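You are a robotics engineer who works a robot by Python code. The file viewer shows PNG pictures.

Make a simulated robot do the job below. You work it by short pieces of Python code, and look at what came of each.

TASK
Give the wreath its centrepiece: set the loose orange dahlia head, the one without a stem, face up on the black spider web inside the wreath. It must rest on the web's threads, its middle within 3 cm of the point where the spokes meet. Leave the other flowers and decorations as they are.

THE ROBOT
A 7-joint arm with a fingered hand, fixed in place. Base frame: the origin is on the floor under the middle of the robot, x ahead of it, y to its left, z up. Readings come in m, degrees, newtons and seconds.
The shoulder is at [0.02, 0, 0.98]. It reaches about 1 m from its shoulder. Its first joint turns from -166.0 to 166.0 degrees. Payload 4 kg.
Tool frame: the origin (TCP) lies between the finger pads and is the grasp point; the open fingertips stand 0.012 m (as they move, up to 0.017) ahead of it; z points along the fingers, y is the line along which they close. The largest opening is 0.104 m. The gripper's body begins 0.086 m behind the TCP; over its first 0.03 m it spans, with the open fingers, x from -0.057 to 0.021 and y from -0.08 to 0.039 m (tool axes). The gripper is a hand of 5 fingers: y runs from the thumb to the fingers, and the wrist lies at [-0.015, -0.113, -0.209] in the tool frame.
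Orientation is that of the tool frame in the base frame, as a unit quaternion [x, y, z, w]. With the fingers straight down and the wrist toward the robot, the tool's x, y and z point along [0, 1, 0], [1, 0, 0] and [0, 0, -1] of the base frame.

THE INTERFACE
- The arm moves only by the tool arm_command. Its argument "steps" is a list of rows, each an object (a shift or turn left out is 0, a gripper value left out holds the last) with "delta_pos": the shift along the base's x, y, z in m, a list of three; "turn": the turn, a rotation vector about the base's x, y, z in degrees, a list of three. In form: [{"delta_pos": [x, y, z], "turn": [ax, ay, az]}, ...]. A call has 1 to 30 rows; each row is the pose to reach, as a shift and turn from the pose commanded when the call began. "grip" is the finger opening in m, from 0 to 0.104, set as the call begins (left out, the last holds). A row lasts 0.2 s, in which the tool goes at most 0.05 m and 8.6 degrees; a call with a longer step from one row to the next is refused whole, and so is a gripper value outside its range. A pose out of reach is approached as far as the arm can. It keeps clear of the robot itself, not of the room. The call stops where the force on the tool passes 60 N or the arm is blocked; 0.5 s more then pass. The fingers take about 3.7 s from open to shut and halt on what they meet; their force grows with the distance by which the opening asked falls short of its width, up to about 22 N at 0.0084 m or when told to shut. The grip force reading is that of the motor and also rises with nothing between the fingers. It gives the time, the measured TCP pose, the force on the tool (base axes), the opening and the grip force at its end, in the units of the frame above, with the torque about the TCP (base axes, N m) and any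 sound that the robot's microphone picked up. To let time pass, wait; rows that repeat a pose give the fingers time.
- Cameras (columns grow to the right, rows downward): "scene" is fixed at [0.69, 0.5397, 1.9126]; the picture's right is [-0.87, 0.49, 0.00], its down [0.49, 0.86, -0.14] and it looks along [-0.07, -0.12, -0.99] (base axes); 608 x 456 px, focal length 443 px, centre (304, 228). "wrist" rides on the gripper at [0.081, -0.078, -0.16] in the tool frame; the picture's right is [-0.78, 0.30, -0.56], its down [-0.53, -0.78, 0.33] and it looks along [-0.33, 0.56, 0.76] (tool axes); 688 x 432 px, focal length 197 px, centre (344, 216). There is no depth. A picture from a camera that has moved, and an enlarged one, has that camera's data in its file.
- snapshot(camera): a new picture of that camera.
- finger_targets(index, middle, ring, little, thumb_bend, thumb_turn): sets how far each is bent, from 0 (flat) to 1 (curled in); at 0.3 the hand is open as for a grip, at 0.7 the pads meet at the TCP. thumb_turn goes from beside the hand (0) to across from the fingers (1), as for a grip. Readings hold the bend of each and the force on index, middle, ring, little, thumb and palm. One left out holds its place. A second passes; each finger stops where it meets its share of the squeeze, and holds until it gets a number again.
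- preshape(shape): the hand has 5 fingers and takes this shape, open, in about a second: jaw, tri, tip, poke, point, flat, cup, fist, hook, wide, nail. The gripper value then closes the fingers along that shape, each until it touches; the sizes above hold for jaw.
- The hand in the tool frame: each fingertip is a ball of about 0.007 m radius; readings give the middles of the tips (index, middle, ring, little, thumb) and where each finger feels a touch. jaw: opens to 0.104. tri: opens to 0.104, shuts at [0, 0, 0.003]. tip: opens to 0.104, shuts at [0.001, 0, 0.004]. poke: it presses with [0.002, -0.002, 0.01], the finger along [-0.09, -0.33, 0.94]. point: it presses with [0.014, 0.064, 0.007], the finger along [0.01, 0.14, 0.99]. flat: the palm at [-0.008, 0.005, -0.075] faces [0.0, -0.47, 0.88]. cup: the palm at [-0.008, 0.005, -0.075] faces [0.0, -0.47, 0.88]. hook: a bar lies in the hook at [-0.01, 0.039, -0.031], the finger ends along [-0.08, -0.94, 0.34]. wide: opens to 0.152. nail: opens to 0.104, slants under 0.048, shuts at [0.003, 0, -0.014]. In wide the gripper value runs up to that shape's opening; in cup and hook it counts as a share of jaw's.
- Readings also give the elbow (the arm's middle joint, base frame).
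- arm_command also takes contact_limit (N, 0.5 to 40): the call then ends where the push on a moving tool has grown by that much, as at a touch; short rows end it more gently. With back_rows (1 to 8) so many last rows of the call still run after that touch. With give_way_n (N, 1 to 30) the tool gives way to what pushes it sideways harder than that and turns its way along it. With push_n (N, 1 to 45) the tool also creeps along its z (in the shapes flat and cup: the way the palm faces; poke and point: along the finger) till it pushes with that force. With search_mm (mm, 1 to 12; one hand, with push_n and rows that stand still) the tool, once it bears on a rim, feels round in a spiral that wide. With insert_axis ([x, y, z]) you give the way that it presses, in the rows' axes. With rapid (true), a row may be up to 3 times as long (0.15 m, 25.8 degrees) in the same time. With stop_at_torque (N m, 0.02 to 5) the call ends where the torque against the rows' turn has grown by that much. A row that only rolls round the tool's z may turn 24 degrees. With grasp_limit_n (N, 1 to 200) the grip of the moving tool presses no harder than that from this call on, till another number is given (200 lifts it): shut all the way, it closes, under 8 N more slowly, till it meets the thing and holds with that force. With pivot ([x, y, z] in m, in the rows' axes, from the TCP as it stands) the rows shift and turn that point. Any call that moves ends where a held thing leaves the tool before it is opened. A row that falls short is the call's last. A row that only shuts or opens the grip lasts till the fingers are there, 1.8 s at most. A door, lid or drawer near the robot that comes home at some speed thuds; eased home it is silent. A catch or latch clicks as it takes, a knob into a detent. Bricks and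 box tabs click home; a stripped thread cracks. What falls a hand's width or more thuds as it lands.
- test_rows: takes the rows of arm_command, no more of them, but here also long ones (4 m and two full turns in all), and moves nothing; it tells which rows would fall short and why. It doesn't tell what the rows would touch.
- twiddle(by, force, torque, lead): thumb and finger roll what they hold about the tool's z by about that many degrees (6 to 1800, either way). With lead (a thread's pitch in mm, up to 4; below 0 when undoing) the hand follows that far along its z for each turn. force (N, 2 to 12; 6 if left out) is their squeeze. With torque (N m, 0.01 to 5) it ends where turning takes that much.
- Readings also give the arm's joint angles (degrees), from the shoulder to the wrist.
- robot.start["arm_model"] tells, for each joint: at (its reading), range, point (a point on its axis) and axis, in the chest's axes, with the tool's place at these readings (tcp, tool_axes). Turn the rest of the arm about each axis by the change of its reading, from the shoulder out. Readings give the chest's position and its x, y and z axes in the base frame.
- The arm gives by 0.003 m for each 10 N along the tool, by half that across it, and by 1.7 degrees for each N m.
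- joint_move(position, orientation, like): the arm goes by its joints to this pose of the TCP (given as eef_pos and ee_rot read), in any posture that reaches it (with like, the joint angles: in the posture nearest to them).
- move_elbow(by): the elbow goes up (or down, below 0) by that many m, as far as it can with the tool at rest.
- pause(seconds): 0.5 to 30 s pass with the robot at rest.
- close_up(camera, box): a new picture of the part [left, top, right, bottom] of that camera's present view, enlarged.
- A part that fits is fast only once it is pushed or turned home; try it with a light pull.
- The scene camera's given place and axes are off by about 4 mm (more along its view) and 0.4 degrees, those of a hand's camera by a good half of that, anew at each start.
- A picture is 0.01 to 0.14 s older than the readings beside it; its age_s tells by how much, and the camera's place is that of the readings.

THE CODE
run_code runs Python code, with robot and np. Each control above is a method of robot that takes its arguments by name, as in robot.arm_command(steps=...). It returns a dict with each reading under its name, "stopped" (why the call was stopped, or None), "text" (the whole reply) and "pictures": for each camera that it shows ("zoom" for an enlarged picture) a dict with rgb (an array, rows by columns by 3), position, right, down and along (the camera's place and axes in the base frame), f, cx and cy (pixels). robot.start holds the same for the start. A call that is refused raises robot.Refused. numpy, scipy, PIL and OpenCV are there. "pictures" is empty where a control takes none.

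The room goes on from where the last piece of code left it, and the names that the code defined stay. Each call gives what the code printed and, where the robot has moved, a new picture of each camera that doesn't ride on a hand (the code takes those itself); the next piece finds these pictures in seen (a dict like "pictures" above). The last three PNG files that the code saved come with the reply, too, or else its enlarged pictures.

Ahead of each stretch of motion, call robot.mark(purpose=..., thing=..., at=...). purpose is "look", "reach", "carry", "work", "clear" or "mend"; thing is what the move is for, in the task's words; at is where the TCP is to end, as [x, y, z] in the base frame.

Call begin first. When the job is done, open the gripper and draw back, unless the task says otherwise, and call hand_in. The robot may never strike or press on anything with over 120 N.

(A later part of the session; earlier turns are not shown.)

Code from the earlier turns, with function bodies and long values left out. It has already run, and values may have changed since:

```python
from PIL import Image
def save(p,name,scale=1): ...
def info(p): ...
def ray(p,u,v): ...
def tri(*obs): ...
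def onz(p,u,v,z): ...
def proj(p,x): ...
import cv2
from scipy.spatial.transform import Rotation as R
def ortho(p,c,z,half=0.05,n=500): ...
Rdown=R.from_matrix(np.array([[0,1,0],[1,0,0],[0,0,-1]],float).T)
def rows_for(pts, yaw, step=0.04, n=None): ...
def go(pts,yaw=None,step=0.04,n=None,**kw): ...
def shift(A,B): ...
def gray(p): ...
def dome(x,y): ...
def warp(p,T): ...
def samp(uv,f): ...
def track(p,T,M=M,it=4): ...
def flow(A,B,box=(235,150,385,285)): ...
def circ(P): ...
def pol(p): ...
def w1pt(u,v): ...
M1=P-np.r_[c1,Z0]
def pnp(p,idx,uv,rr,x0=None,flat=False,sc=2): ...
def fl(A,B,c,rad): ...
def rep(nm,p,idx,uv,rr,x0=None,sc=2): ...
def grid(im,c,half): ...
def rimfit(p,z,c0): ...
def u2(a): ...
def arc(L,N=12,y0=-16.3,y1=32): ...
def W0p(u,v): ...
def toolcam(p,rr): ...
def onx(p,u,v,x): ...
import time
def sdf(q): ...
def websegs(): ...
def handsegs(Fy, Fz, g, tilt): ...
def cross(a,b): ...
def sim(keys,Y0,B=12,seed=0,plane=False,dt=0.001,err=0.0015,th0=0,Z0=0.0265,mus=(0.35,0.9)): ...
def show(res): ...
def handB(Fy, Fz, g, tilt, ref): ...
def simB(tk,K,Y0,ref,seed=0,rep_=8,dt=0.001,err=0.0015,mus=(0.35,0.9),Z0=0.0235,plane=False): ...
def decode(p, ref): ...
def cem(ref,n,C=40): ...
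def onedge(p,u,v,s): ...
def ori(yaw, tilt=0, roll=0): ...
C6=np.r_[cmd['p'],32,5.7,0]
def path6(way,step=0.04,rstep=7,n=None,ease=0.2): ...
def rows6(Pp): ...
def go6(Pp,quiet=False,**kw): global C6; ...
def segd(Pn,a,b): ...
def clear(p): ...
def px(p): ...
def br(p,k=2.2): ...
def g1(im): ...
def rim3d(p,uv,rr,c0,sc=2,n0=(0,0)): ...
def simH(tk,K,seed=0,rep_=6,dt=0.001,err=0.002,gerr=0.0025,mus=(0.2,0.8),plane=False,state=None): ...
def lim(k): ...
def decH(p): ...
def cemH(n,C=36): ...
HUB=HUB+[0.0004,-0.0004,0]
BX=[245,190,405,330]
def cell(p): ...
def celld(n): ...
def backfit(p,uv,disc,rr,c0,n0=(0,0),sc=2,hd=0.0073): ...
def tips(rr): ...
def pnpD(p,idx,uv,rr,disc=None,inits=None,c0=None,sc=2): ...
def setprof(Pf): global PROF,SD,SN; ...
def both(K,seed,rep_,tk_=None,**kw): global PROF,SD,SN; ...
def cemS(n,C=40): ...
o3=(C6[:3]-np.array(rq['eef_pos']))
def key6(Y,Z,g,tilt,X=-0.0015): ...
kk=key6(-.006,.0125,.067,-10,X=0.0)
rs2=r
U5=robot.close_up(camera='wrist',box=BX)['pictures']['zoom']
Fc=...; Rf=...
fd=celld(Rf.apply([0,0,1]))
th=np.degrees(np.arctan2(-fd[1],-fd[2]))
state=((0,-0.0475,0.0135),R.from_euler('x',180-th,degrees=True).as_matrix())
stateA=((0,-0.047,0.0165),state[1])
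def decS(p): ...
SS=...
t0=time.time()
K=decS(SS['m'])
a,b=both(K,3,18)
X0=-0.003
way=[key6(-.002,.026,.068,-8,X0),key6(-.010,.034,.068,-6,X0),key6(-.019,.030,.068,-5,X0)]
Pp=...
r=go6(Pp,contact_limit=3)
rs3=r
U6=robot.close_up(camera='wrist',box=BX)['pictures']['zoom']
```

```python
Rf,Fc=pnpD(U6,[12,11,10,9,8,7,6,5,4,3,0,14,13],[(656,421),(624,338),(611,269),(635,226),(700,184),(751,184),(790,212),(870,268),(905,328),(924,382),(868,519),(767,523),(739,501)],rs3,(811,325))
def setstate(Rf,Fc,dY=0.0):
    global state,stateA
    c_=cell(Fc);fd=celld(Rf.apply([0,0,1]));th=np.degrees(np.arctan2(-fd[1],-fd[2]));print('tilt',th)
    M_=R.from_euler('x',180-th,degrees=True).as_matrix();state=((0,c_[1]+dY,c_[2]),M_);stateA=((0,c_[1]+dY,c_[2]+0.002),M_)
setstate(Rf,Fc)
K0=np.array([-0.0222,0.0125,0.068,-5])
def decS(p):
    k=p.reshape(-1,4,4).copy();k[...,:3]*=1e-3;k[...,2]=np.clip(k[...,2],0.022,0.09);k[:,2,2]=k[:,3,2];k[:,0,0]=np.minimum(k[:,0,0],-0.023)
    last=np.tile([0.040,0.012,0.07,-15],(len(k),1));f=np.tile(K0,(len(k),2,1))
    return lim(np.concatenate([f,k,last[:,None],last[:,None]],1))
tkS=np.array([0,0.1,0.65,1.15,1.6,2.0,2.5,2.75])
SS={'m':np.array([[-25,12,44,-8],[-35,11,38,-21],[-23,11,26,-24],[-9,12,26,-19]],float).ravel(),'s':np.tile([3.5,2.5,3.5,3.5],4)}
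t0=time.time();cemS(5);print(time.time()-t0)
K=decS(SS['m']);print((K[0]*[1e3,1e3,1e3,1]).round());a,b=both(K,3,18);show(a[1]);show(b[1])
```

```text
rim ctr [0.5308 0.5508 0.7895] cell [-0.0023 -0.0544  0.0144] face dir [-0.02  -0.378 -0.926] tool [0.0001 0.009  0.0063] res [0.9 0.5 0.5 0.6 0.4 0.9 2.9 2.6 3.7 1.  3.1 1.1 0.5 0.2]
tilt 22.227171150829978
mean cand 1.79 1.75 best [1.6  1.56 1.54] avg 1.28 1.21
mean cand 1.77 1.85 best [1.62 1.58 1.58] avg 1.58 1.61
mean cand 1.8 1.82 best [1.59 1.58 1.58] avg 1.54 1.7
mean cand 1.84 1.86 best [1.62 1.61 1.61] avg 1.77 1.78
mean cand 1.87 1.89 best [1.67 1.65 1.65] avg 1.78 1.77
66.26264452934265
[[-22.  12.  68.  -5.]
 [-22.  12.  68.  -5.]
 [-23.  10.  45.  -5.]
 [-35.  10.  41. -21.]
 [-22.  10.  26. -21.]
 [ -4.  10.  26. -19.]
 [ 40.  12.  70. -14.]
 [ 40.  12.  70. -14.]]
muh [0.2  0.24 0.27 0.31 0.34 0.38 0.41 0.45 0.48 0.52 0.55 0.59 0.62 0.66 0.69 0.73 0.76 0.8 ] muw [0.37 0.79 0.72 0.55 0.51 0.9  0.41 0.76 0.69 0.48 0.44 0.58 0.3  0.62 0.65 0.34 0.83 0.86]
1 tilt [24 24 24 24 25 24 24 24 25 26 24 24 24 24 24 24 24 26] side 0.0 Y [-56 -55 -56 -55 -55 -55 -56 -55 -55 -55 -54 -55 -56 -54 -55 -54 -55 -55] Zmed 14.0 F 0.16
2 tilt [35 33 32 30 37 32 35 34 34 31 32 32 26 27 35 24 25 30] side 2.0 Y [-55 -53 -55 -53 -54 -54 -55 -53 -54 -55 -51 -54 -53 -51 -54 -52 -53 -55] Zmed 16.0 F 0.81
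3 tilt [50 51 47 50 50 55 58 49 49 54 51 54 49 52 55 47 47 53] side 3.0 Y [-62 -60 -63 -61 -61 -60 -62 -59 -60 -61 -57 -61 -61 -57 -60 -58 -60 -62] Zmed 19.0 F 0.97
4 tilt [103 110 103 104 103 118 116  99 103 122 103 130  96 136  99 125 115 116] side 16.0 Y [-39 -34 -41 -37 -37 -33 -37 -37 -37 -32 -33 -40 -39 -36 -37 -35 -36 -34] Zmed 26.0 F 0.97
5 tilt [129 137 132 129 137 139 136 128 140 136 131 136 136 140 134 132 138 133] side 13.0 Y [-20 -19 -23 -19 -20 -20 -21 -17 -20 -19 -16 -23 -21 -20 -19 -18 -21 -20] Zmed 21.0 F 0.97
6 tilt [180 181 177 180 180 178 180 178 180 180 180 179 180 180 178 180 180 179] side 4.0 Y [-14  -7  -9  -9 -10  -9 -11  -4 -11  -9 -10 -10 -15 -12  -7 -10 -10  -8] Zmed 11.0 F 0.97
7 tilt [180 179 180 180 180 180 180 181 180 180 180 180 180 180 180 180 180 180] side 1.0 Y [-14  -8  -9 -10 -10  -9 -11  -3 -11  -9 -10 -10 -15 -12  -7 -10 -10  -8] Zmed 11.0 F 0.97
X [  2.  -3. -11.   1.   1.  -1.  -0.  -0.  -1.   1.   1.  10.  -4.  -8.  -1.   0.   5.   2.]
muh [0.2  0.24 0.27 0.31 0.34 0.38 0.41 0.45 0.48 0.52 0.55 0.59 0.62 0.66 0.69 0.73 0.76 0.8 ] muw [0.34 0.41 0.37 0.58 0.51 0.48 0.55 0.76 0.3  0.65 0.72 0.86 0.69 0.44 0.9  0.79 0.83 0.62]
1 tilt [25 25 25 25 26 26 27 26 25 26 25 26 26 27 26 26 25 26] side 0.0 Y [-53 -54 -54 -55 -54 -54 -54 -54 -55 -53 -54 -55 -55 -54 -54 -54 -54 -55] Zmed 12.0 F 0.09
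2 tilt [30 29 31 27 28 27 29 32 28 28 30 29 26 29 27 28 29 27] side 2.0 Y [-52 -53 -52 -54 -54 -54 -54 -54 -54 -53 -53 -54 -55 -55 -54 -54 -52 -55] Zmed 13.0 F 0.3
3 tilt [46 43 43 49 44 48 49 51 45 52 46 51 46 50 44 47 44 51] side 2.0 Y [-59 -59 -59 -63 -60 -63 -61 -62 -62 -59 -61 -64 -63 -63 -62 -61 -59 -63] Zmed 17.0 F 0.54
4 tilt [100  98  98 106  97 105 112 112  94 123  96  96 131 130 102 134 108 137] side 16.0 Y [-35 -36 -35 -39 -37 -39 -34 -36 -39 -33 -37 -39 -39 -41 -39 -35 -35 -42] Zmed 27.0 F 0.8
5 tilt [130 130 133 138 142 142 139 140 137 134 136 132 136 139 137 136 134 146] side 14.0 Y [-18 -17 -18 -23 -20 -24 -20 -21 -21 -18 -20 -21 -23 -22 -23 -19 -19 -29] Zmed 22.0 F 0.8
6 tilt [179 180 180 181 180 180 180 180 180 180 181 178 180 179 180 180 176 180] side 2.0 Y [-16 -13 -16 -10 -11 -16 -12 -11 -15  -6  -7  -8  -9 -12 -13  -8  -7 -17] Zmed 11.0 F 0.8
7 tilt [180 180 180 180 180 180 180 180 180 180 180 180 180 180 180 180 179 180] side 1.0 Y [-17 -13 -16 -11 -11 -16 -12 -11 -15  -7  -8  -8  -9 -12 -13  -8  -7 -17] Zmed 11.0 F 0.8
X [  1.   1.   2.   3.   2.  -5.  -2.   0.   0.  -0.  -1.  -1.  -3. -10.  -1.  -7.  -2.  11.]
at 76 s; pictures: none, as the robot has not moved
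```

```python
X0=-0.0025
kk=key6(-.024,.010,.042,-6,X0)
r=go6(np.array([C6+(kk-C6)*np.r_[a,a,min(1,2*a+.3),a,a,a] for a in (0,0.08,0.22,0.37,0.52,0.67,0.82,0.93,1)]),grip=0.046);rs4=r
U7=robot.close_up(camera='wrist',box=BX)['pictures']['zoom'];save(br(U7,1.3),'a.png',2);print(tips(r))
```

```text
t: 78.3
eef_pos: [0.5309, 0.5548, 0.7921]
ee_rot: [0.239, 0.97, -0.05, -0.012]
force: [-0.4, 0.3, 1.0]
ft_torque: [-0.01, -0.01, 0.0]
opening: 0.0459
grasp_force: 0.1
shape: tri
bend: [0.53, 0.53, 0.95, 0.96, 0.52, 1.0]
finger forces: [0.0, 0.1, 0.0, 0.1, 0.0, 0.1]
fingertips: [[0.0093, 0.0296, 0.0049], [-0.0088, 0.0305, 0.0038], [-0.0252, -0.0072, -0.0548], [-0.0367, -0.0081, -0.0616], [-0.0005, -0.0314, 0.0029]]
joint angles: [-31.0, 62.3, 28.9, 55.8, -22.7, 36.7, -8.9]
elbow: [0.3082, 0.1748, 1.1584]
joints allow a turn about the tool's z of: [100.0, -50.0]
chest position: [-0.0009, 0.0005, 0.9812]
chest axes: [[1.0, 0.0, 0.0], [0.0, 1.0, 0.0], [0.0, 0.0, 1.0]]
[array([ 0.0086, -0.0218,  0.0091]), array([-0.0095, -0.0209,  0.0101]), array([-0.0009, -0.0824,  0.0173])]
at 78 s; pictures: scene, a.png
```

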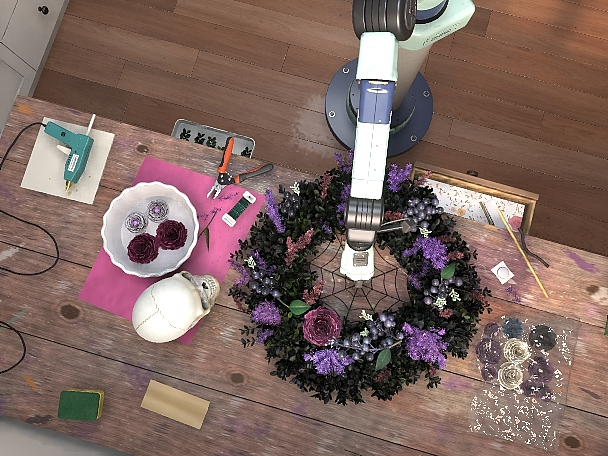

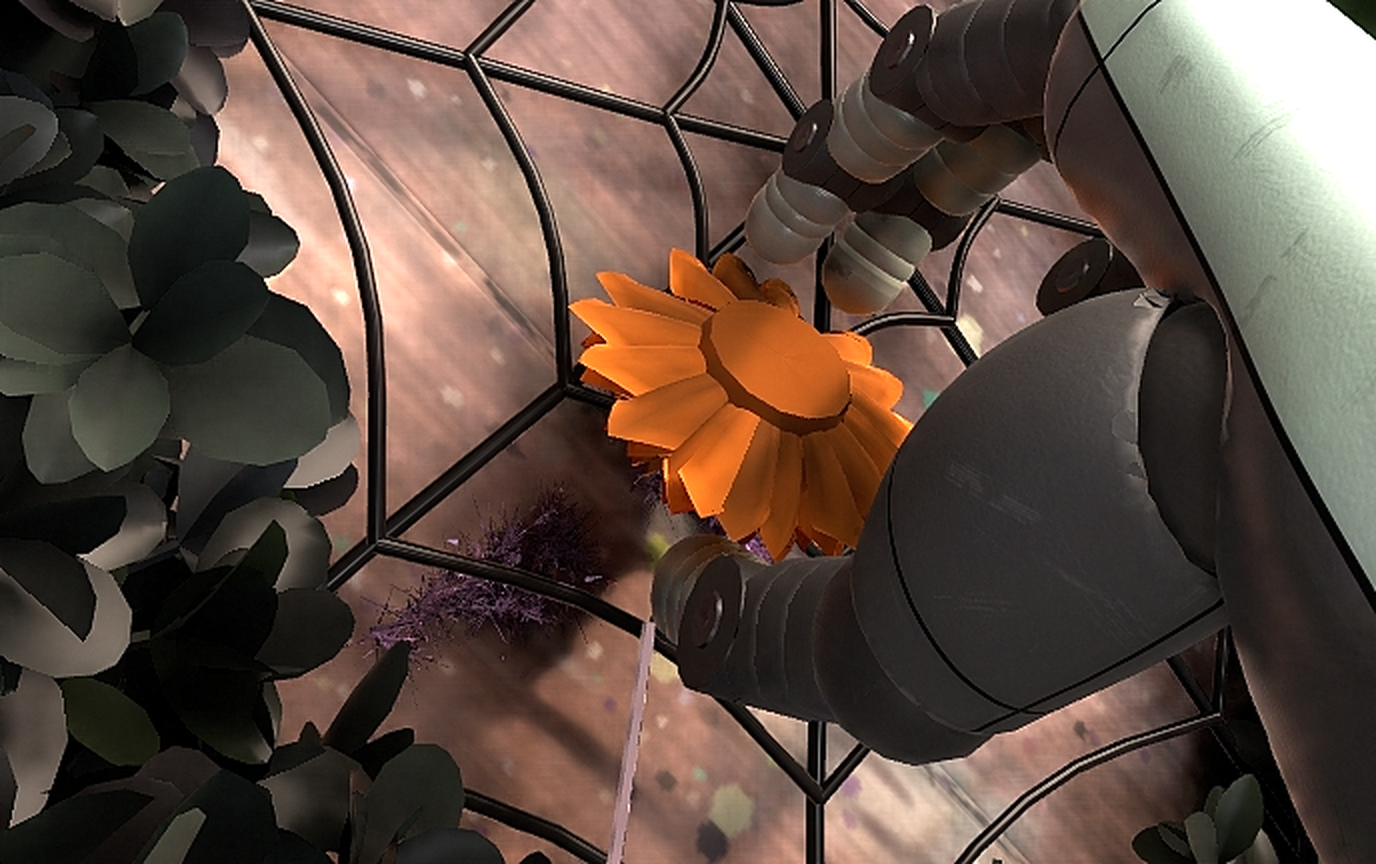

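```python
Rf,Fc=pnpD(U7,[12,11,10,9,8,7,5,4,14,13],[(609,433),(578,361),(569,307),(596,274),(671,248),(725,253),(862,339),(903,391),(778,560),(735,541)],rs4,(780,358),inits=[Rf])
setstate(Rf,Fc)
o3=(C6[:3]-np.array(rs4['eef_pos']))*0.7+o3*0.3;print(o3)
K=lim(np.array([[[-.0215,.0105,.046,-6],[-.0215,.0105,.046,-6],[-.0215,.0105,.046,-6],[-.035,.0105,.041,-21],[-.022,.0105,.026,-21],[-.004,.0105,.026,-19],[.04,.012,.07,-14],[.04,.012,.07,-14]]]))
a,b=both(K,3,18);print(a[0].round(1),b[0].round(1));show(b[1])
if (a[0]>1).mean()>0.85 and (b[0]>1).mean()>0.85:
    Pp=np.array([key6(-.0215-.0135*a_,.0100,.046-.005*min(1,2*a_),-6-15*a_,X0) for a_ in (0.15,0.35,0.55,0.75,0.9,1)])
    r=go6(Pp,grip=0.041);rs5=r
    U8=robot.close_up(camera='wrist',box=BX)['pictures']['zoom'];save(br(U8,1.3),'a.png',2);print(tips(r))
```

```text
rim ctr [0.5229 0.5527 0.8035] cell [ 0.0056 -0.0563  0.0284] face dir [-0.112 -0.629 -0.769] tool [ 0.0061 -0.0067 -0.0108] res [11.9  5.8  0.6  1.9  2.8  2.4  2.8  0.8  5.3  2.8 10.1]
tilt 39.2869212719838
[0.00039196 0.00044046 0.00032683]
[[1.9 1.9 1.9 1.9 1.9 1.9 1.9 2.  1.9 1.9 1.9 1.8 1.9 1.7 1.9 1.8 1.8 1.8]] [[1.9 1.9 1.9 1.9 1.9 1.9 1.9 1.9 1.9 1.9 1.9 1.8 1.9 1.9 1.9 1.8 1.8 1.9]]
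muh [0.2  0.24 0.27 0.31 0.34 0.38 0.41 0.45 0.48 0.52 0.55 0.59 0.62 0.66 0.69 0.73 0.76 0.8 ] muw [0.34 0.41 0.37 0.58 0.51 0.48 0.55 0.76 0.3  0.65 0.72 0.86 0.69 0.44 0.9  0.79 0.83 0.62]
1 tilt [43 44 44 42 42 39 40 42 44 45 45 39 41 39 39 40 47 40] side 1.0 Y [-56 -56 -56 -59 -57 -59 -57 -58 -59 -56 -58 -59 -59 -58 -58 -58 -57 -59] Zmed 19.0 F 0.05
2 tilt [27 27 27 34 32 33 35 37 28 38 40 38 38 37 39 37 45 37] side 4.0 Y [-51 -50 -51 -56 -54 -56 -55 -57 -54 -55 -56 -59 -58 -58 -58 -56 -56 -58] Zmed 15.0 F 0.1
3 tilt [45 43 43 49 44 48 48 50 44 51 46 50 45 49 44 46 45 49] side 2.0 Y [-59 -59 -59 -62 -60 -62 -60 -61 -61 -59 -60 -63 -63 -62 -62 -61 -59 -63] Zmed 17.0 F 0.19
4 tilt [100  97  97 103  95 103 108 107  93 110  96 139  99 130  93 134 116 113] side 21.0 Y [-36 -36 -36 -40 -37 -39 -35 -37 -40 -34 -38 -35 -40 -39 -39 -39 -39 -38] Zmed 27.0 F 0.76
5 tilt [130 130 134 139 142 141 139 140 137 134 136 139 132 136 133 138 139 144] side 11.0 Y [-17 -17 -18 -22 -20 -23 -21 -21 -21 -17 -20 -22 -22 -23 -21 -21 -23 -26] Zmed 21.0 F 0.88
6 tilt [179 180 180 181 180 180 180 180 180 180 181 175 175 180 180 179 181 179] side 3.0 Y [-16 -14 -15 -10 -12 -14 -11 -11 -15  -6  -7 -12  -8 -12  -9 -10 -11 -15] Zmed 11.0 F 0.88
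7 tilt [180 180 180 180 180 180 180 180 179 180 179 179 180 179 180 180 179 179] side 1.0 Y [-16 -14 -15 -11 -12 -14 -11 -11 -16  -6  -8 -11  -7 -13  -9 -10 -12 -15] Zmed 11.0 F 0.88
X [  0.   1.   1.   3.  -2.  -1.  -1.   1.   0.   0.   0. -13.  -1.   9.   0.   0.  10.   8.]
t: 79.8
eef_pos: [0.5291, 0.5469, 0.7985]
ee_rot: [0.235, 0.957, -0.165, -0.04]
force: [0.2, 1.0, 0.7]
ft_torque: [0.0, -0.02, 0.03]
opening: 0.0414
grasp_force: 0.1
shape: tri
bend: [0.54, 0.54, 0.95, 0.96, 0.54, 1.0]
finger forces: [0.0, 0.0, 0.0, 0.0, 0.0, 0.1]
fingertips: [[0.0087, 0.0281, 0.0039], [-0.0094, 0.0263, 0.0042], [-0.0242, -0.0065, -0.0564], [-0.0357, -0.0078, -0.061], [0.0003, -0.0279, 0.0027]]
joint angles: [-36.5, 68.5, 27.0, 38.1, -22.5, 59.8, -10.4]
elbow: [0.3036, 0.212, 1.1179]
joints allow a turn about the tool's z of: [70.0, -30.0]
chest position: [-0.0009, 0.0005, 0.9812]
chest axes: [[1.0, 0.0, 0.0], [0.0, 1.0, 0.0], [0.0, 0.0, 1.0]]
stopped in row 6: the held thing left the tool; the commanded pose is now the measured one
[array([ 0.006 , -0.0335,  0.0103]), array([-0.0121, -0.0353,  0.0107]), array([-0.0022, -0.0859,  0.0302])]
at 80 s; pictures: scene, a.png
```

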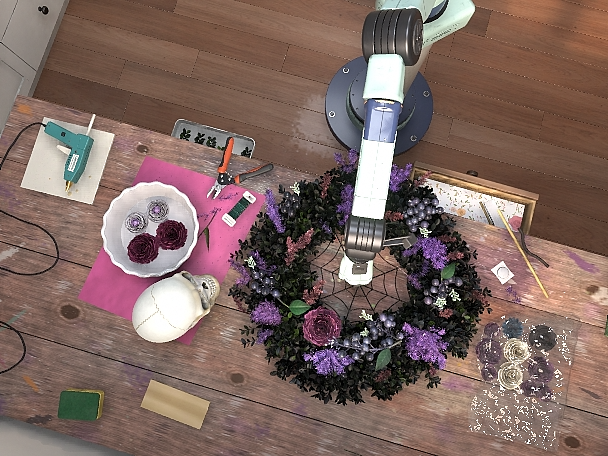

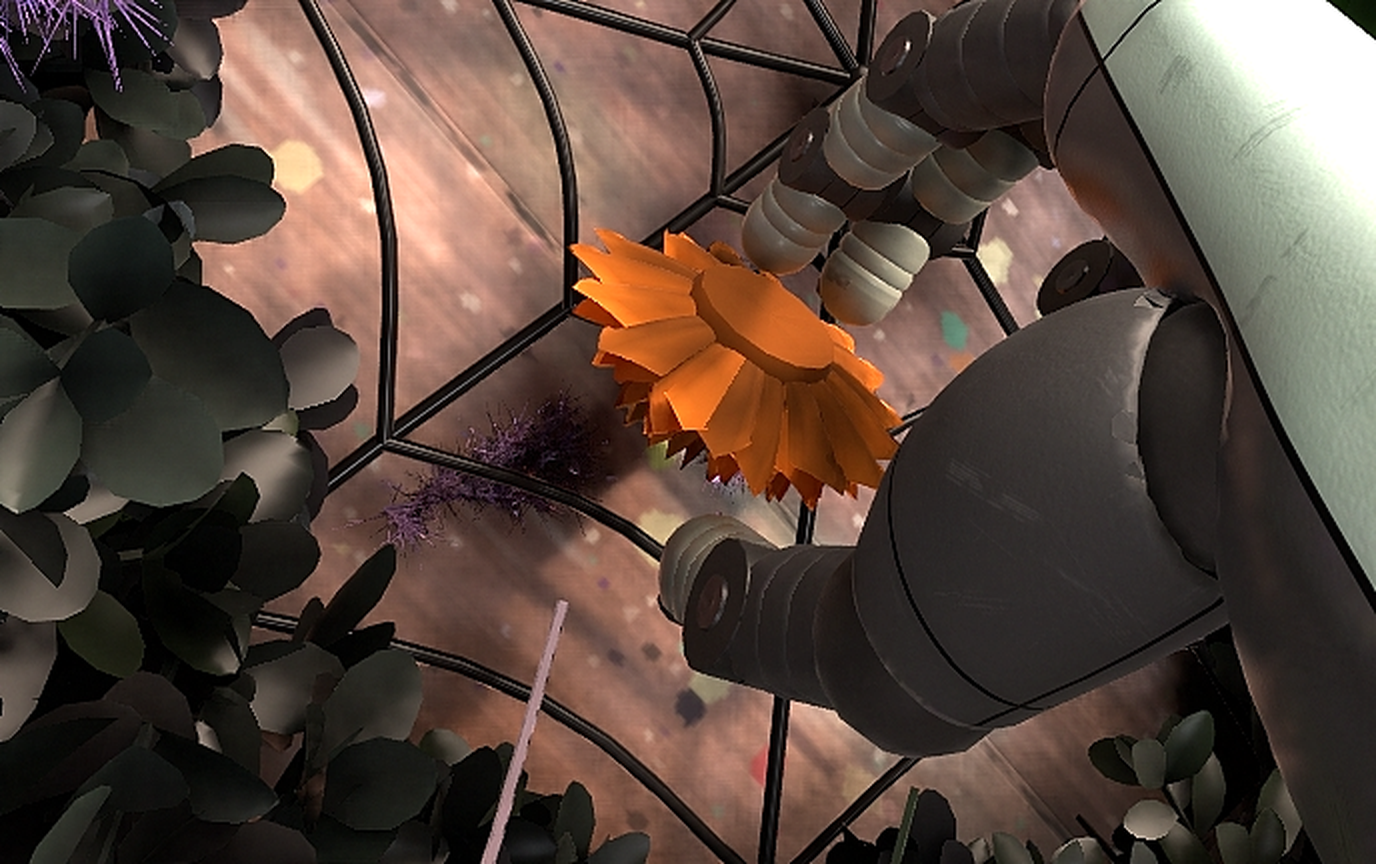

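```python
def sync(r):
    global C6
    e=(R.from_quat(r['ee_rot'])*Rdown.inv()).as_euler('ZYX',degrees=True);C6=np.r_[r['eef_pos'],e[0],-e[1],e[2]]
sync(rs5);print(C6)
Rf,Fc=pnpD(U8,[12,11,10,9,8,3,2,14,13],[(597,348),(573,285),(569,246),(597,228),(665,232),(902,422),(897,452),(759,496),(722,466)],rs5,(768,317),inits=[Rf],c0=(0.527,0.55,0.795))
Rf2,Fc2=pnpD(U8,[12,11,10,9,8,3,2,0,14,13],[(597,348),(573,285),(569,246),(597,228),(665,232),(902,422),(897,452),(878,490),(759,496),(702,431)][:-1]+[(702,431)],rs5,(768,317),inits=[Rf],c0=(0.527,0.55,0.795))
U9=robot.close_up(camera='wrist',box=[280,215,385,300])['pictures']['zoom']
im=cv2.resize(br(U9,1.4)['rgb'],None,fx=2,fy=2,interpolation=cv2.INTER_CUBIC)
for i,q in enumerate(proj(U9,Rf.apply(M1-[0,0,.0073])+Fc)*2): cv2.circle(im,(int(q[0]),int(q[1])),3,(0,255,0),-1);cv2.putText(im,str(i),(int(q[0])+4,int(q[1])),0,.5,(255,255,255),1)
Image.fromarray(im).save('a.png')
```

```text
[  0.5291       0.5469       0.7985      62.39660119 -19.55087901  -0.06019937]
rim ctr [0.5234 0.5521 0.7997] cell [ 0.0048 -0.0567  0.0246] face dir [-0.038 -0.858 -0.513] tool [ 0.0074  0.0015 -0.0018] res [14.6  8.4  0.5  3.1  6.8  0.4 12.  14.1 10.2  6.2]
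rim ctr [0.525  0.5522 0.7948] cell [ 0.0035 -0.0559  0.0197] face dir [-0.072 -0.863 -0.5  ] tool [0.0061 0.0039 0.0026] res [ 8.   4.6  0.2  1.9  2.5  0.6  9.4 11.7 25.4  0.6  3.9]
at 80 s; pictures: a.png
```

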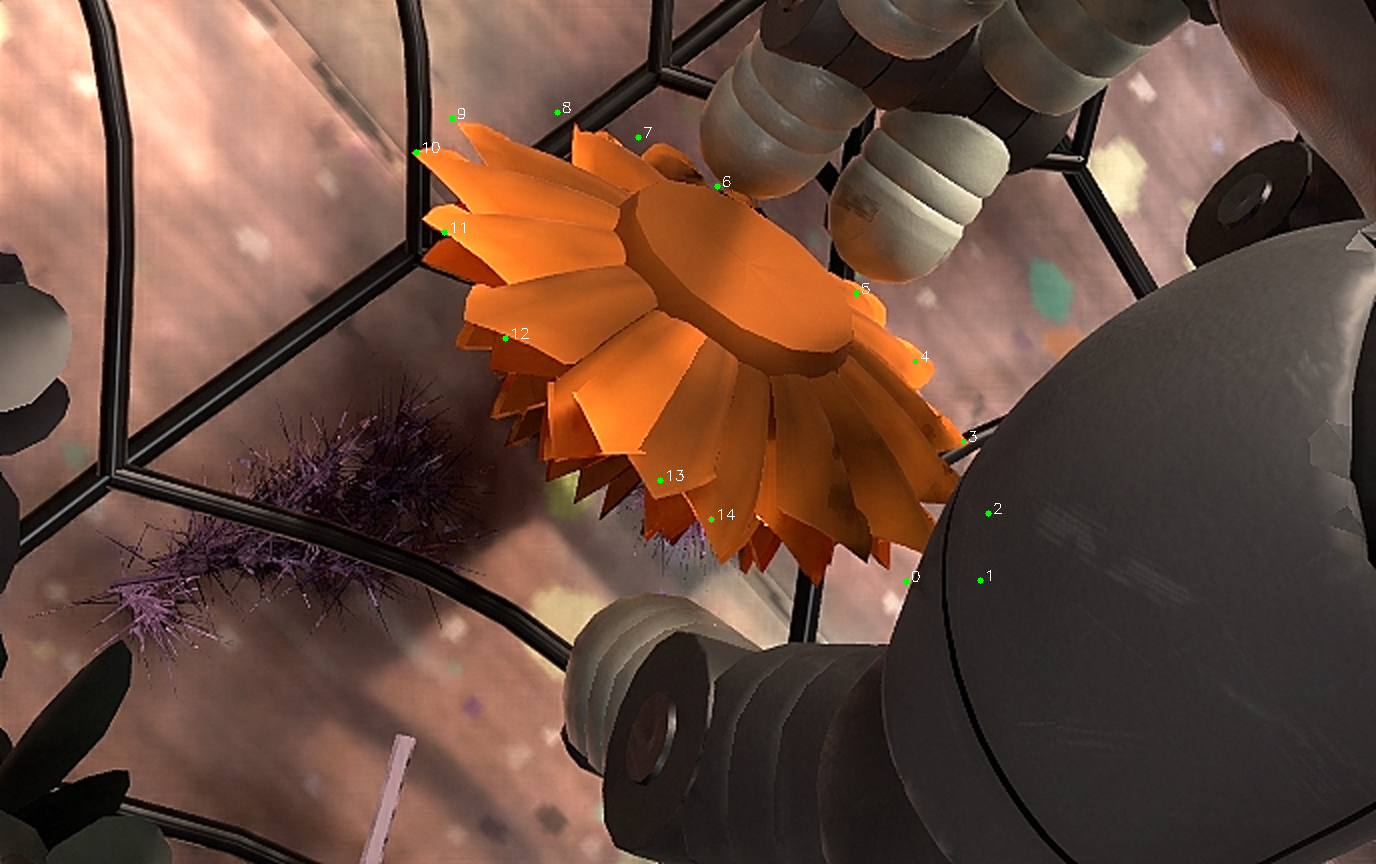

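```python
Rf,Fc=pnpD(U9,[12,11,10,9,8,7,4,3],[(470,288),(423,220),(416,153),(458,123),(575,125),(650,148),(930,380),(968,445)],rs5,(745,265),inits=[Rf],c0=(0.527,0.55,0.795))
setstate(Rf,Fc)
for i in (0,1,4):
    q=Rf.inv().apply(R.from_quat(rs5['ee_rot']).apply(rs5['fingertips'][i])+rs5['eef_pos']-Fc);print(i,round(np.hypot(*q[:2]),4),round(q[2]+0.0073,4))
s0=[-.0345,.0105,.041,-19.5]
cands=[[[-.030,.0105,g,-23],[-.020,z,g,-22],[-.004,z,g,-19]] for g in (.026,.030,.034) for z in (.0105,.014)]
K=lim(np.array([[s0,s0]+c_+[[.04,.012,.07,-14]]*2 for c_ in cands]))
a,b=both(K,3,16)
for i,c_ in enumerate(cands): print(c_[1],(a[0][i]>1).mean(),(b[0][i]>1).mean(),a[0][i].mean().round(2),b[0][i].mean().round(2))
for j in range(5): print(j,[(int(np.median(b[1][0][j][0].reshape(6,-1)[i])),int(np.abs(b[1][0][j][1].reshape(6,-1)[i]).max())) for i in range(6)])
```

```text
rim ctr [0.5245 0.5521 0.7948] cell [ 0.0038 -0.0562  0.0197] face dir [-0.087 -0.855 -0.511] tool [0.0064 0.0036 0.0026] res [12.7  1.1  3.1  0.4  0.4  5.8  4.3  0.5  2.9]
tilt 59.16835037081583
0 0.0197 -0.0075
1 0.0251 -0.0045
4 0.0246 0.0279
Traceback (most recent call last):
  File "code70", line 8, in <module>
    a,b=both(K,3,16)
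        ~~~~^^^^^^^^
  File "code60", line 21, in both
    SD,SN,PROF=PA;a=simH(tk_,K,seed=seed,rep_=rep_,state=stateA,**kw);SD,SN,PROF=PB;b=simH(tk_,K,seed=seed+1,rep_=rep_,state=state,**kw);return a,b
                    ~~~~^^^^^^^^^^^^^^^^^^^^^^^^^^^^^^^^^^^^^^^^^^^^^
  File "code55", line 19, in simH
    t=it*dt;i=min(np.searchsorted(tk,t,'right'),len(tk)-1);a=(t-tk[i-1])/(tk[i]-tk[i-1]);kk=K[:,i-1]*(1-a)+K[:,i]*a
                                                                                                           ~^^^^^
IndexError: index 7 is out of bounds for axis 1 with size 7
at 80 s; pictures: none, as the robot has not moved
```

```python
tk3=np.array([0,0.1,0.6,1.0,1.5,2.1,2.4])
cands=[[[y1,.0105,g,-23],[-.020,z,g,-22],[-.004,z,g,-19]] for g,y1 in ((.026,-.036),(.026,-.030),(.030,-.034),(.035,-.032)) for z in (.0105,.015)]
K=lim(np.array([[s0,s0]+c_+[[.04,.012,.07,-14]]*2 for c_ in cands]))
a,b=both(K,3,16,tk_=tk3)
for i,c_ in enumerate(cands): print(c_[:2],(a[0][i]>1).mean(),(b[0][i]>1).mean(),a[0][i].mean().round(2),b[0][i].mean().round(2))
for j in range(6): print(j,[(int(np.median(b[1][0][j][0].reshape(8,-1)[i])),int(np.abs(b[1][0][j][1].reshape(8,-1)[i]).max())) for i in range(8)])
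```

```text
[[-0.036, 0.0105, 0.026, -23], [-0.02, 0.0105, 0.026, -22]] 1.0 1.0 1.71 1.64
[[-0.036, 0.0105, 0.026, -23], [-0.02, 0.015, 0.026, -22]] 1.0 1.0 1.69 1.63
[[-0.03, 0.0105, 0.026, -23], [-0.02, 0.0105, 0.026, -22]] 1.0 1.0 1.8 1.78
[[-0.03, 0.0105, 0.026, -23], [-0.02, 0.015, 0.026, -22]] 1.0 1.0 1.79 1.78
[[-0.034, 0.0105, 0.03, -23], [-0.02, 0.0105, 0.03, -22]] 1.0 1.0 1.78 1.77
[[-0.034, 0.0105, 0.03, -23], [-0.02, 0.015, 0.03, -22]] 1.0 0.9375 1.75 1.65
[[-0.032, 0.0105, 0.035, -23], [-0.02, 0.0105, 0.035, -22]] 1.0 0.875 1.84 1.63
[[-0.032, 0.0105, 0.035, -23], [-0.02, 0.015, 0.035, -22]] 1.0 0.9375 1.8 1.67
0 [(51, 0), (51, 0), (51, 0), (51, 0), (51, 0), (51, 0), (51, 0), (51, 0)]
1 [(73, 16), (73, 16), (96, 11), (96, 11), (70, 22), (70, 22), (63, 1), (63, 1)]
2 [(136, 12), (130, 13), (133, 30), (127, 9), (132, 33), (110, 33), (91, 34), (88, 2)]
3 [(142, 19), (143, 13), (140, 16), (139, 13), (145, 15), (148, 21), (151, 17), (150, 13)]
4 [(179, 14), (179, 3), (180, 5), (179, 1), (179, 0), (179, 21), (179, 17), (162, 8)]
5 [(179, 14), (179, 2), (179, 2), (179, 0), (179, 1), (179, 21), (179, 17), (162, 8)]
at 80 s; pictures: none, as the robot has not moved
```

```python
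o3=np.zeros(3);X0=-0.0005
ks=[(-.034,.0105,.039,-20),(-.033,.0105,.036,-21),(-.032,.0105,.033,-22),(-.0305,.0105,.030,-22.5),(-.0285,.011,.029,-22.5),(-.025,.0115,.029,-22.5),(-.021,.012,.029,-22),(-.017,.012,.029,-22)]
r=go6(np.array([key6(*k_,X0) for k_ in ks]),grip=0.029);rs6=r
if r['stopped']: sync(r)
U10=robot.close_up(camera='wrist',box=BX)['pictures']['zoom'];save(br(U10,1.3),'a.png',2);print(tips(r))
```

```text
t: 81.9
eef_pos: [0.5398, 0.5673, 0.7992]
ee_rot: [0.234, 0.953, -0.186, -0.047]
force: [-0.4, -0.6, 0.3]
ft_torque: [-0.01, -0.01, -0.02]
opening: 0.0288
grasp_force: 0.1
shape: tri
bend: [0.59, 0.59, 0.96, 0.97, 0.59, 1.0]
finger forces: [0.0, 0.0, 0.0, 0.1, 0.1, 0.0]
fingertips: [[0.0087, 0.0224, 0.0032], [-0.0086, 0.0215, 0.004], [-0.0242, -0.0065, -0.0564], [-0.0361, -0.0082, -0.0625], [-0.0003, -0.0235, 0.0029]]
joint angles: [-41.4, 76.8, 26.5, 19.7, -22.4, 70.9, -13.0]
elbow: [0.2969, 0.2488, 1.0671]
joints allow a turn about the tool's z of: [50.0, -10.0]
chest position: [-0.0009, 0.0005, 0.9812]
chest axes: [[1.0, 0.0, 0.0], [0.0, 1.0, 0.0], [0.0, 0.0, 1.0]]
stopped in row 8: the held thing left the tool; the commanded pose is now the measured one
[array([ 0.0059, -0.0161,  0.0127]), array([-0.0113, -0.0173,  0.0123]), array([-0.0029, -0.0585,  0.0303])]
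at 82 s; pictures: scene, a.png
```

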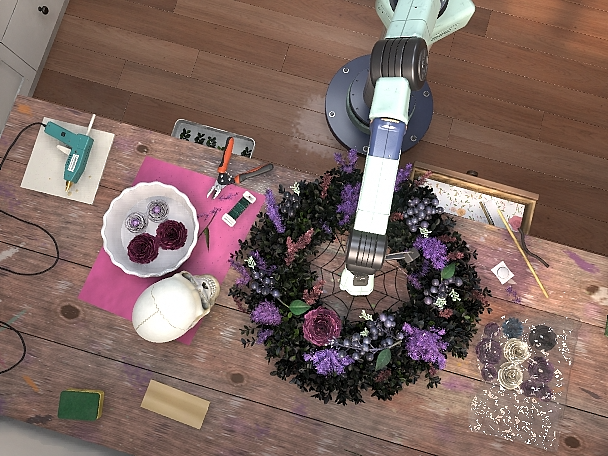

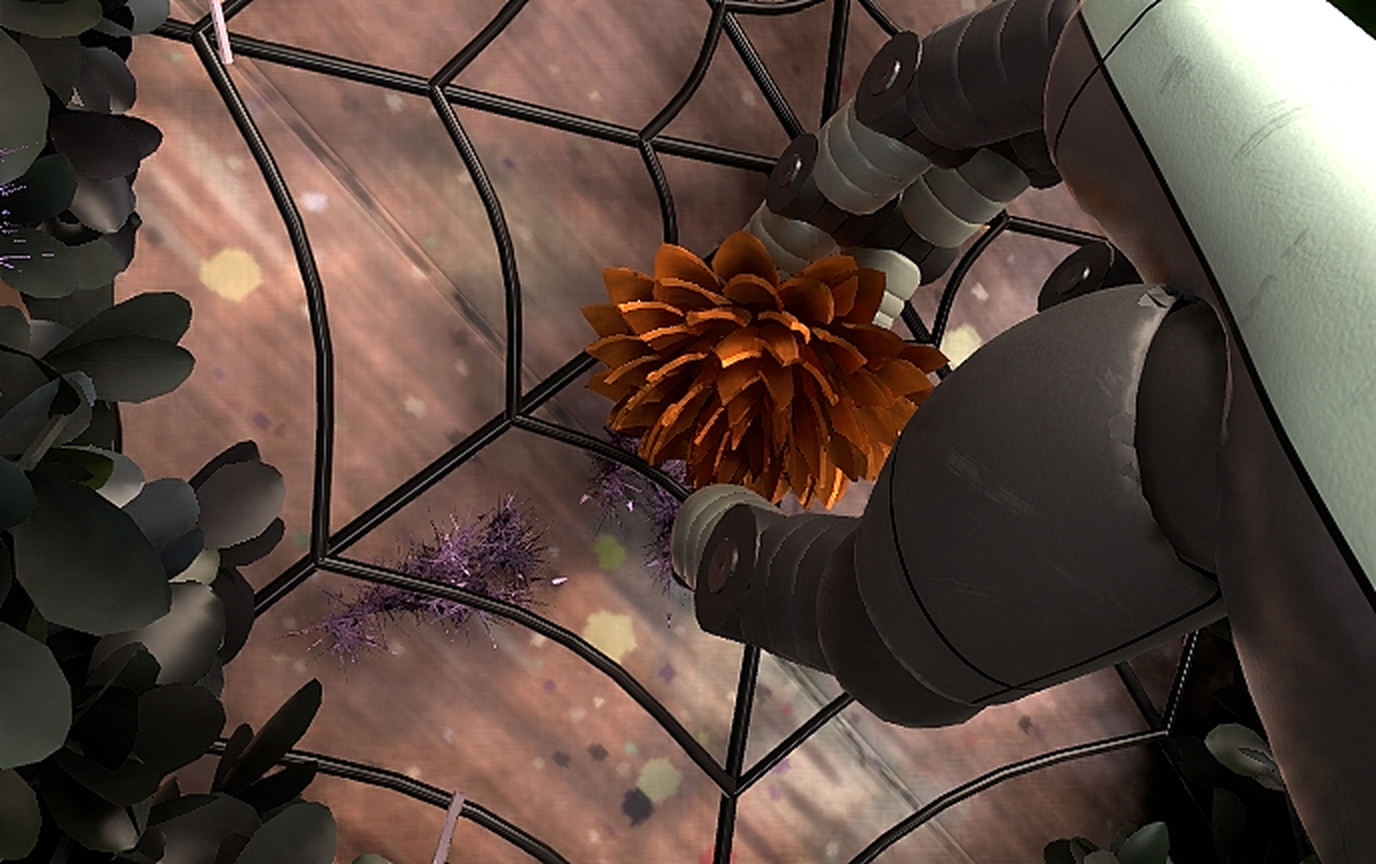

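```python
print(C6)
M_=R.from_euler('x',180-122,degrees=True).as_matrix();state=((0,-0.031,0.025),M_);stateA=state
s0=[-.0167,.0115,.029,-22]
tk3=np.array([0,0.2,0.7,1.1,1.9,2.2])
cands=[[[-.004,.0105,.029,-19],[-.004,.0105,.029,-19],[.04,.011,.07,-14]],
       [[-.004,.0105,.029,-17],[.004,.0105,.029,-12],[.043,.011,.068,-6]],
       [[-.004,.0105,.029,-17],[.010,.0105,.029,-10],[.043,.011,.068,-4]],
       [[-.002,.0105,.029,-19],[.012,.0105,.029,-16],[.043,.011,.068,-12]],
       [[.0,.0105,.038,-16],[.018,.0105,.047,-9],[.045,.011,.066,-2]],
       [[.002,.0105,.036,-15],[.022,.0105,.046,-7],[.046,.011,.066,0]]]
K=lim(np.array([[s0,s0]+c_+[c_[-1]] for c_ in cands]))
a,b=both(K,3,16,tk_=tk3)
for i in range(len(cands)):
    print(i,[((q[0][i]>1).mean(),q[0][i].mean().round(2),(q[1][0][-1][2].reshape(6,16,3)[i,:,1]*1e3).mean().round(),(q[1][0][-1][2].reshape(6,16,3)[i,:,0]*1e3).std().round(),q[1][0][-1][3].reshape(6,16)[i].max().round(1)) for q in (a,b)])
```

```text
[  0.5398       0.5673       0.7992      62.4396338  -22.12315168   0.15676248]
0 [(np.float64(1.0), np.float64(1.87), np.float64(-14.0), np.float64(2.0), np.float64(0.7)), (np.float64(1.0), np.float64(1.86), np.float64(-17.0), np.float64(2.0), np.float64(0.8))]
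1 [(np.float64(1.0), np.float64(1.73), np.float64(-10.0), np.float64(2.0), np.float64(1.5)), (np.float64(1.0), np.float64(1.79), np.float64(-12.0), np.float64(3.0), np.float64(1.4))]
2 [(np.float64(0.9375), np.float64(1.44), np.float64(-9.0), np.float64(6.0), np.float64(2.1)), (np.float64(1.0), np.float64(1.7), np.float64(-8.0), np.float64(5.0), np.float64(1.8))]
3 [(np.float64(1.0), np.float64(1.76), np.float64(-5.0), np.float64(2.0), np.float64(1.6)), (np.float64(1.0), np.float64(1.82), np.float64(-5.0), np.float64(3.0), np.float64(1.4))]
4 [(np.float64(0.9375), np.float64(1.63), np.float64(-1.0), np.float64(46.0), np.float64(1.9)), (np.float64(1.0), np.float64(1.67), np.float64(-15.0), np.float64(5.0), np.float64(2.0))]
5 [(np.float64(1.0), np.float64(1.58), np.float64(-7.0), np.float64(12.0), np.float64(2.3)), (np.float64(0.9375), np.float64(1.4), np.float64(6.0), np.float64(66.0), np.float64(2.3))]
at 82 s; pictures: none, as the robot has not moved
```

```python
X0=0.0005
ks=[(-.013,.011,.029,-21),(-.008,.0105,.029,-20),(-.003,.0105,.029,-19),(.002,.0105,.029,-18),(.005,.0105,.029,-17)]
robot.mark(purpose='carry',thing='loose orange dahlia head',at=[float(q) for q in key6(.043,.011,.068,-13,X0)[:3]])
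r=go6(np.array([key6(*k_,X0) for k_ in ks]));rs7=r
if r['stopped']: sync(r)
U11=robot.close_up(camera='wrist',box=BX)['pictures']['zoom'];save(br(U11,1.3),'a.png',2);print(tips(r))
```

```text
t: 83.6
eef_pos: [0.5448, 0.5881, 0.7981]
ee_rot: [0.236, 0.96, -0.144, -0.034]
force: [-0.9, -2.0, 1.9]
ft_torque: [-0.07, -0.01, 0.01]
opening: 0.0305
grasp_force: 0.0
shape: tri
bend: [0.58, 0.58, 0.95, 0.96, 0.58, 1.0]
finger forces: [0.5, 0.6, 0.0, 0.0, 3.2, 0.1]
fingertips: [[0.0087, 0.0224, 0.0032], [-0.0086, 0.0215, 0.004], [-0.0242, -0.0065, -0.0564], [-0.037, -0.0077, -0.062], [-0.0003, -0.0247, 0.0031]]
touch: [[0.0087, 0.0164, -0.0014], [-0.0077, 0.0174, 0.0013], -, -, [0.0006, -0.0214, 0.0078]]
joint angles: [-41.5, 76.7, 27.0, 20.8, -22.1, 65.2, -12.8]
elbow: [0.2969, 0.2488, 1.0671]
joints allow a turn about the tool's z of: [50.0, -10.0]
chest position: [-0.0009, 0.0004, 0.9812]
chest axes: [[1.0, 0.0, 0.0001], [0.0, 1.0, 0.0001], [-0.0001, -0.0001, 1.0]]
[array([0.011 , 0.0056, 0.0134]), array([-0.0063,  0.0045,  0.0129]), array([ 0.0022, -0.0394,  0.0273])]
at 84 s; pictures: scene, a.png
```

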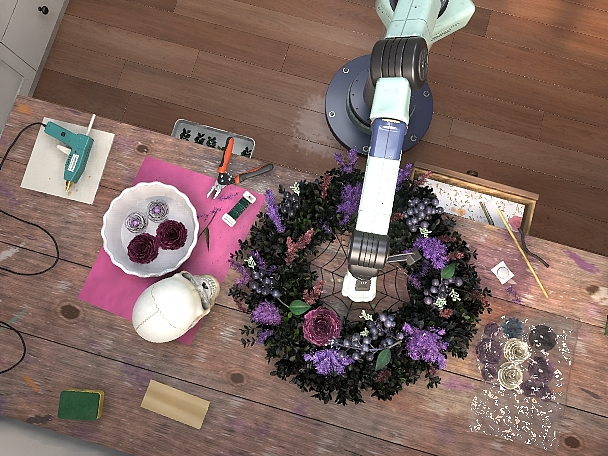

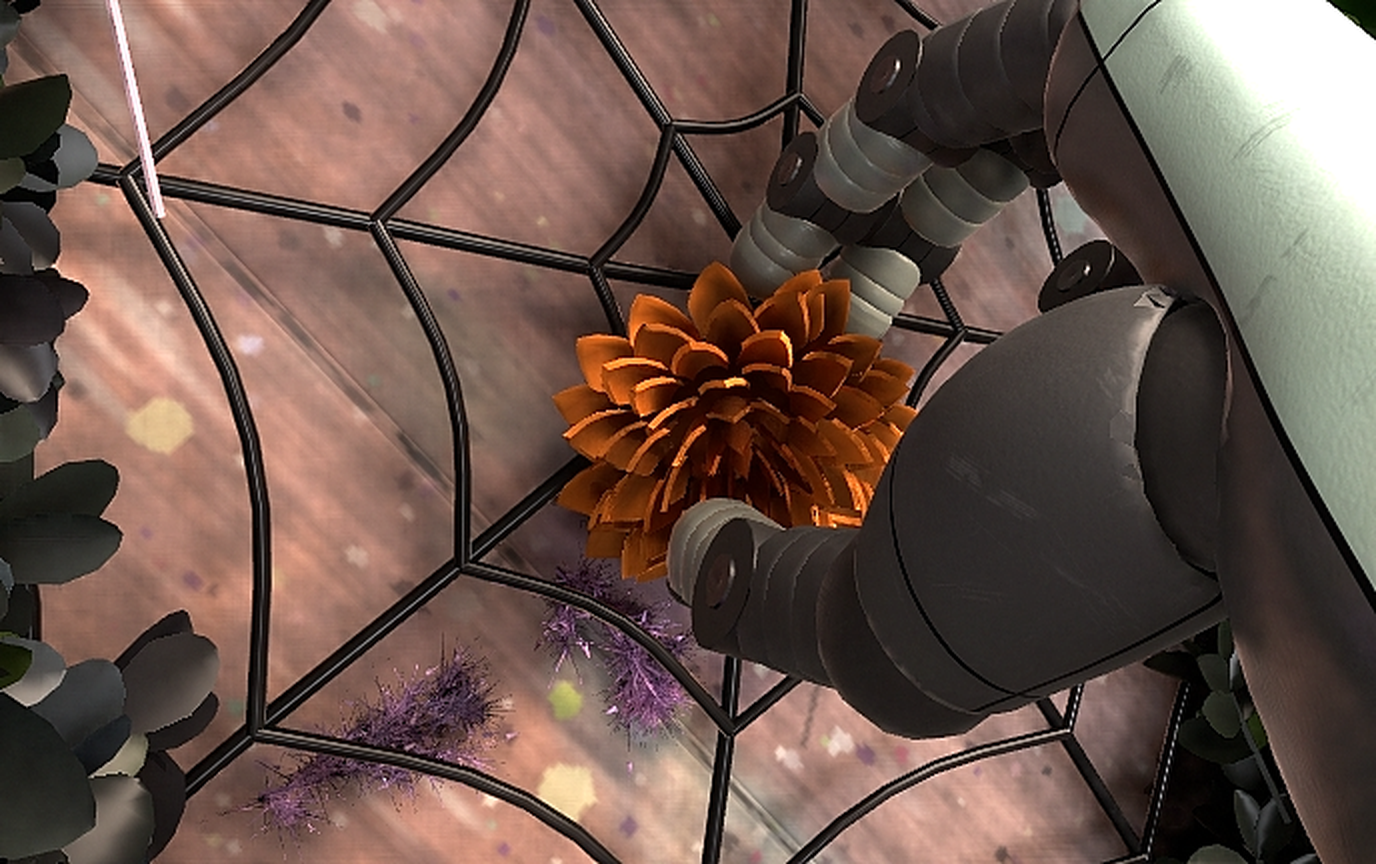

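```python
print(C6, X0, HUB)
w=robot.close_up(camera='wrist',box=BX)
print(w['text'])
save(w['pictures']['zoom'],'w.png',1)
s=robot.close_up(camera='scene',box=[300,215,420,335])
save(s['pictures']['zoom'],'s.png',1)
```

```text
[  0.54694686   0.58806147   0.79646502  62.6        -17.           0.        ] 0.0005 [0.55379349 0.60018347 0.7735    ]
3.09 times; it has an f, cx and cy of its own
at 84 s; pictures: w.png, s.png
```

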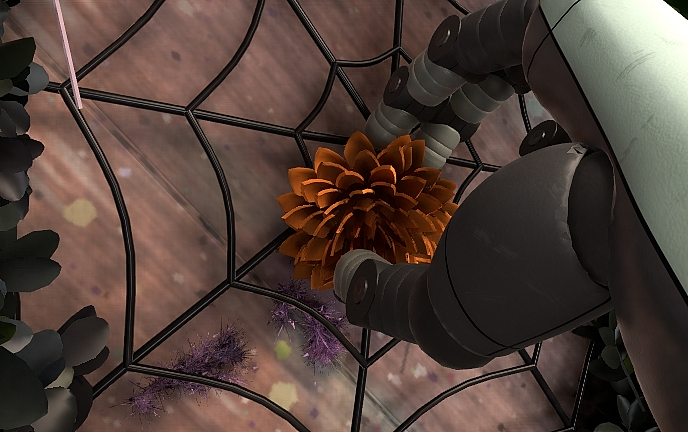

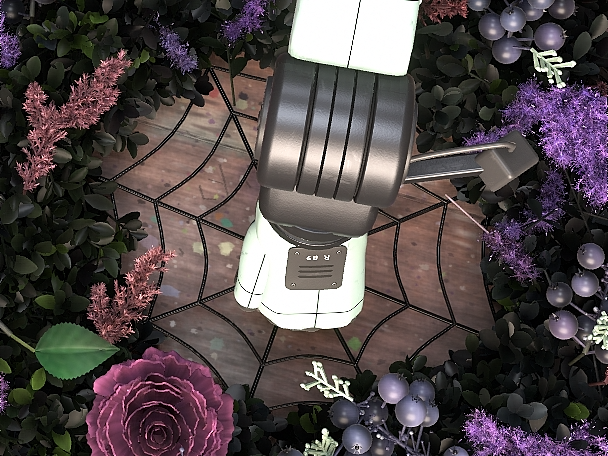

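```python
K=key6(.041,.011,.068,-11.5,X0)
Pp=path6([K],n=8,ease=0.25)
print(robot.test_rows(steps=rows6(Pp))['text'])
robot.mark(purpose='carry',thing='orange dahlia head',at=[float(v) for v in K[:3]])
r=go6(Pp,grip=0.068)
if r['stopped']: sync(r)
print(tips(r))
w=robot.close_up(camera='wrist',box=BX)
save(w['pictures']['zoom'],'w.png',1)
F,rad=rimfit(w['pictures']['zoom'],0.783,HUB[:2]);print(F,rad,cell(F))
s=robot.close_up(camera='scene',box=[300,215,420,335])
save(s['pictures']['zoom'],'s.png',1)
```

```text
every row is in reach
fingertips at the last pose, as now bent (base frame): [[0.555, 0.624, 0.791], [0.571, 0.615, 0.791], [0.577, 0.593, 0.856], [0.588, 0.588, 0.862], [0.542, 0.579, 0.802]]
t: 85.7
eef_pos: [0.5532, 0.6003, 0.8006]
ee_rot: [0.238, 0.966, -0.095, -0.022]
force: [-0.2, 0.7, 0.1]
ft_torque: [0.02, 0.03, -0.01]
opening: 0.068
grasp_force: 0.1
shape: tri
bend: [0.44, 0.44, 0.95, 0.96, 0.44, 0.99]
finger forces: [0.1, 0.0, 0.1, 0.0, 0.0, 0.1]
fingertips: [[0.0083, 0.0412, 0.0042], [-0.009, 0.0408, 0.0034], [-0.0242, -0.0065, -0.0564], [-0.037, -0.0077, -0.062], [0.0004, -0.0419, 0.0035]]
joint angles: [-40.0, 74.8, 27.7, 25.9, -21.6, 56.9, -12.6]
elbow: [0.2988, 0.2345, 1.0819]
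joints allow a turn about the tool's z of: [60.0, -10.0]
chest position: [-0.0009, 0.0005, 0.9812]
chest axes: [[1.0, 0.0, 0.0], [0.0, 1.0, 0.0], [0.0, 0.0, 1.0]]
[array([0.0087, 0.0395, 0.0134]), array([-0.0086,  0.0392,  0.0143]), array([ 0.0012, -0.0419,  0.0302])]
[0.54269336 0.57828562 0.783     ] 0.031817489348814815 [-0.00022252 -0.02454953  0.0079    ]
at 86 s; pictures: scene, w.png, s.png
```

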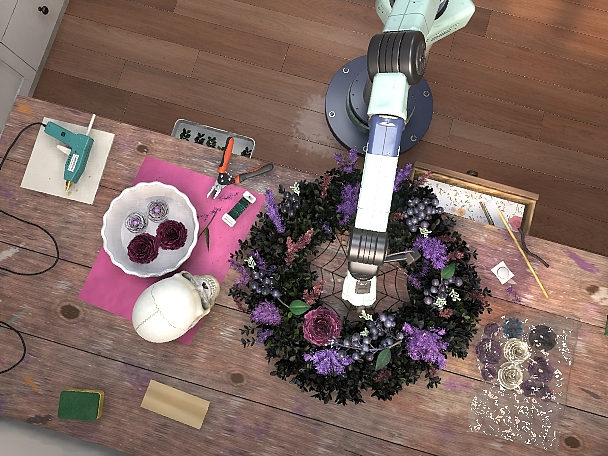

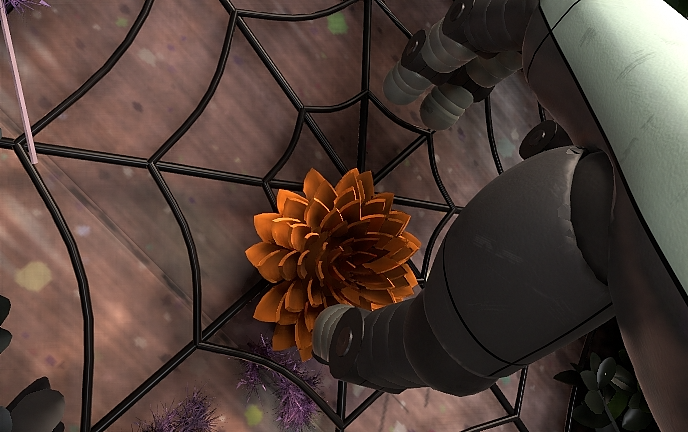

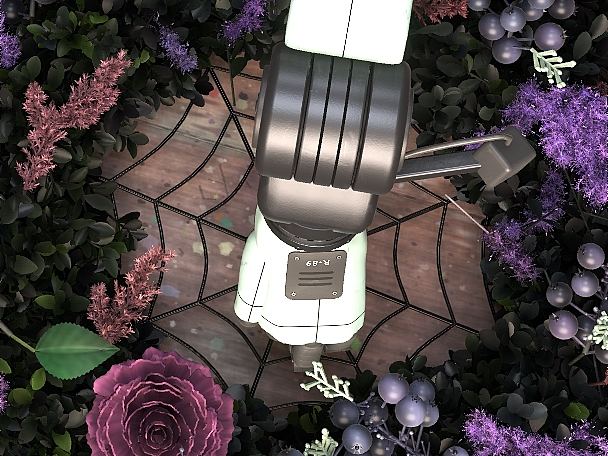

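```python
p=w['pictures']['zoom']
o=ortho(p,HUB[:2],0.783,0.08,800)
im=np.clip(o.astype(float)*1.8,0,255).astype('uint8').copy()
k=0.16/799
def px(P): return (int((P[0]-HUB[0]+0.08)/k),int((HUB[1]+0.08-P[1])/k))
cv2.circle(im,px(F),int(rad/k),(0,255,0),1)
# apex if flat
for h,c in ((0.026,(0,255,255)),(0.02,(255,255,0))):
    A=np.array([F[0],F[1],0.776+h]);cpos=np.array(p['position']);t=(0.783-cpos[2])/(A[2]-cpos[2]);cv2.circle(im,px(cpos+t*(A-cpos)),4,c,-1)
A=HUB;t=(0.783-cpos[2])/(A[2]-cpos[2]);cv2.circle(im,px(cpos+t*(A-cpos)),4,(255,0,255),-1)
Image.fromarray(im).save('o.png')
w2=robot.close_up(camera='wrist',box=[285,235,365,315])
save(w2['pictures']['zoom'],'w2.png',1.5)
print(cell(cpos))
```

```text
[ 0.08109602 -0.04562192  0.1967    ]
at 86 s; pictures: o.png, w2.png
```

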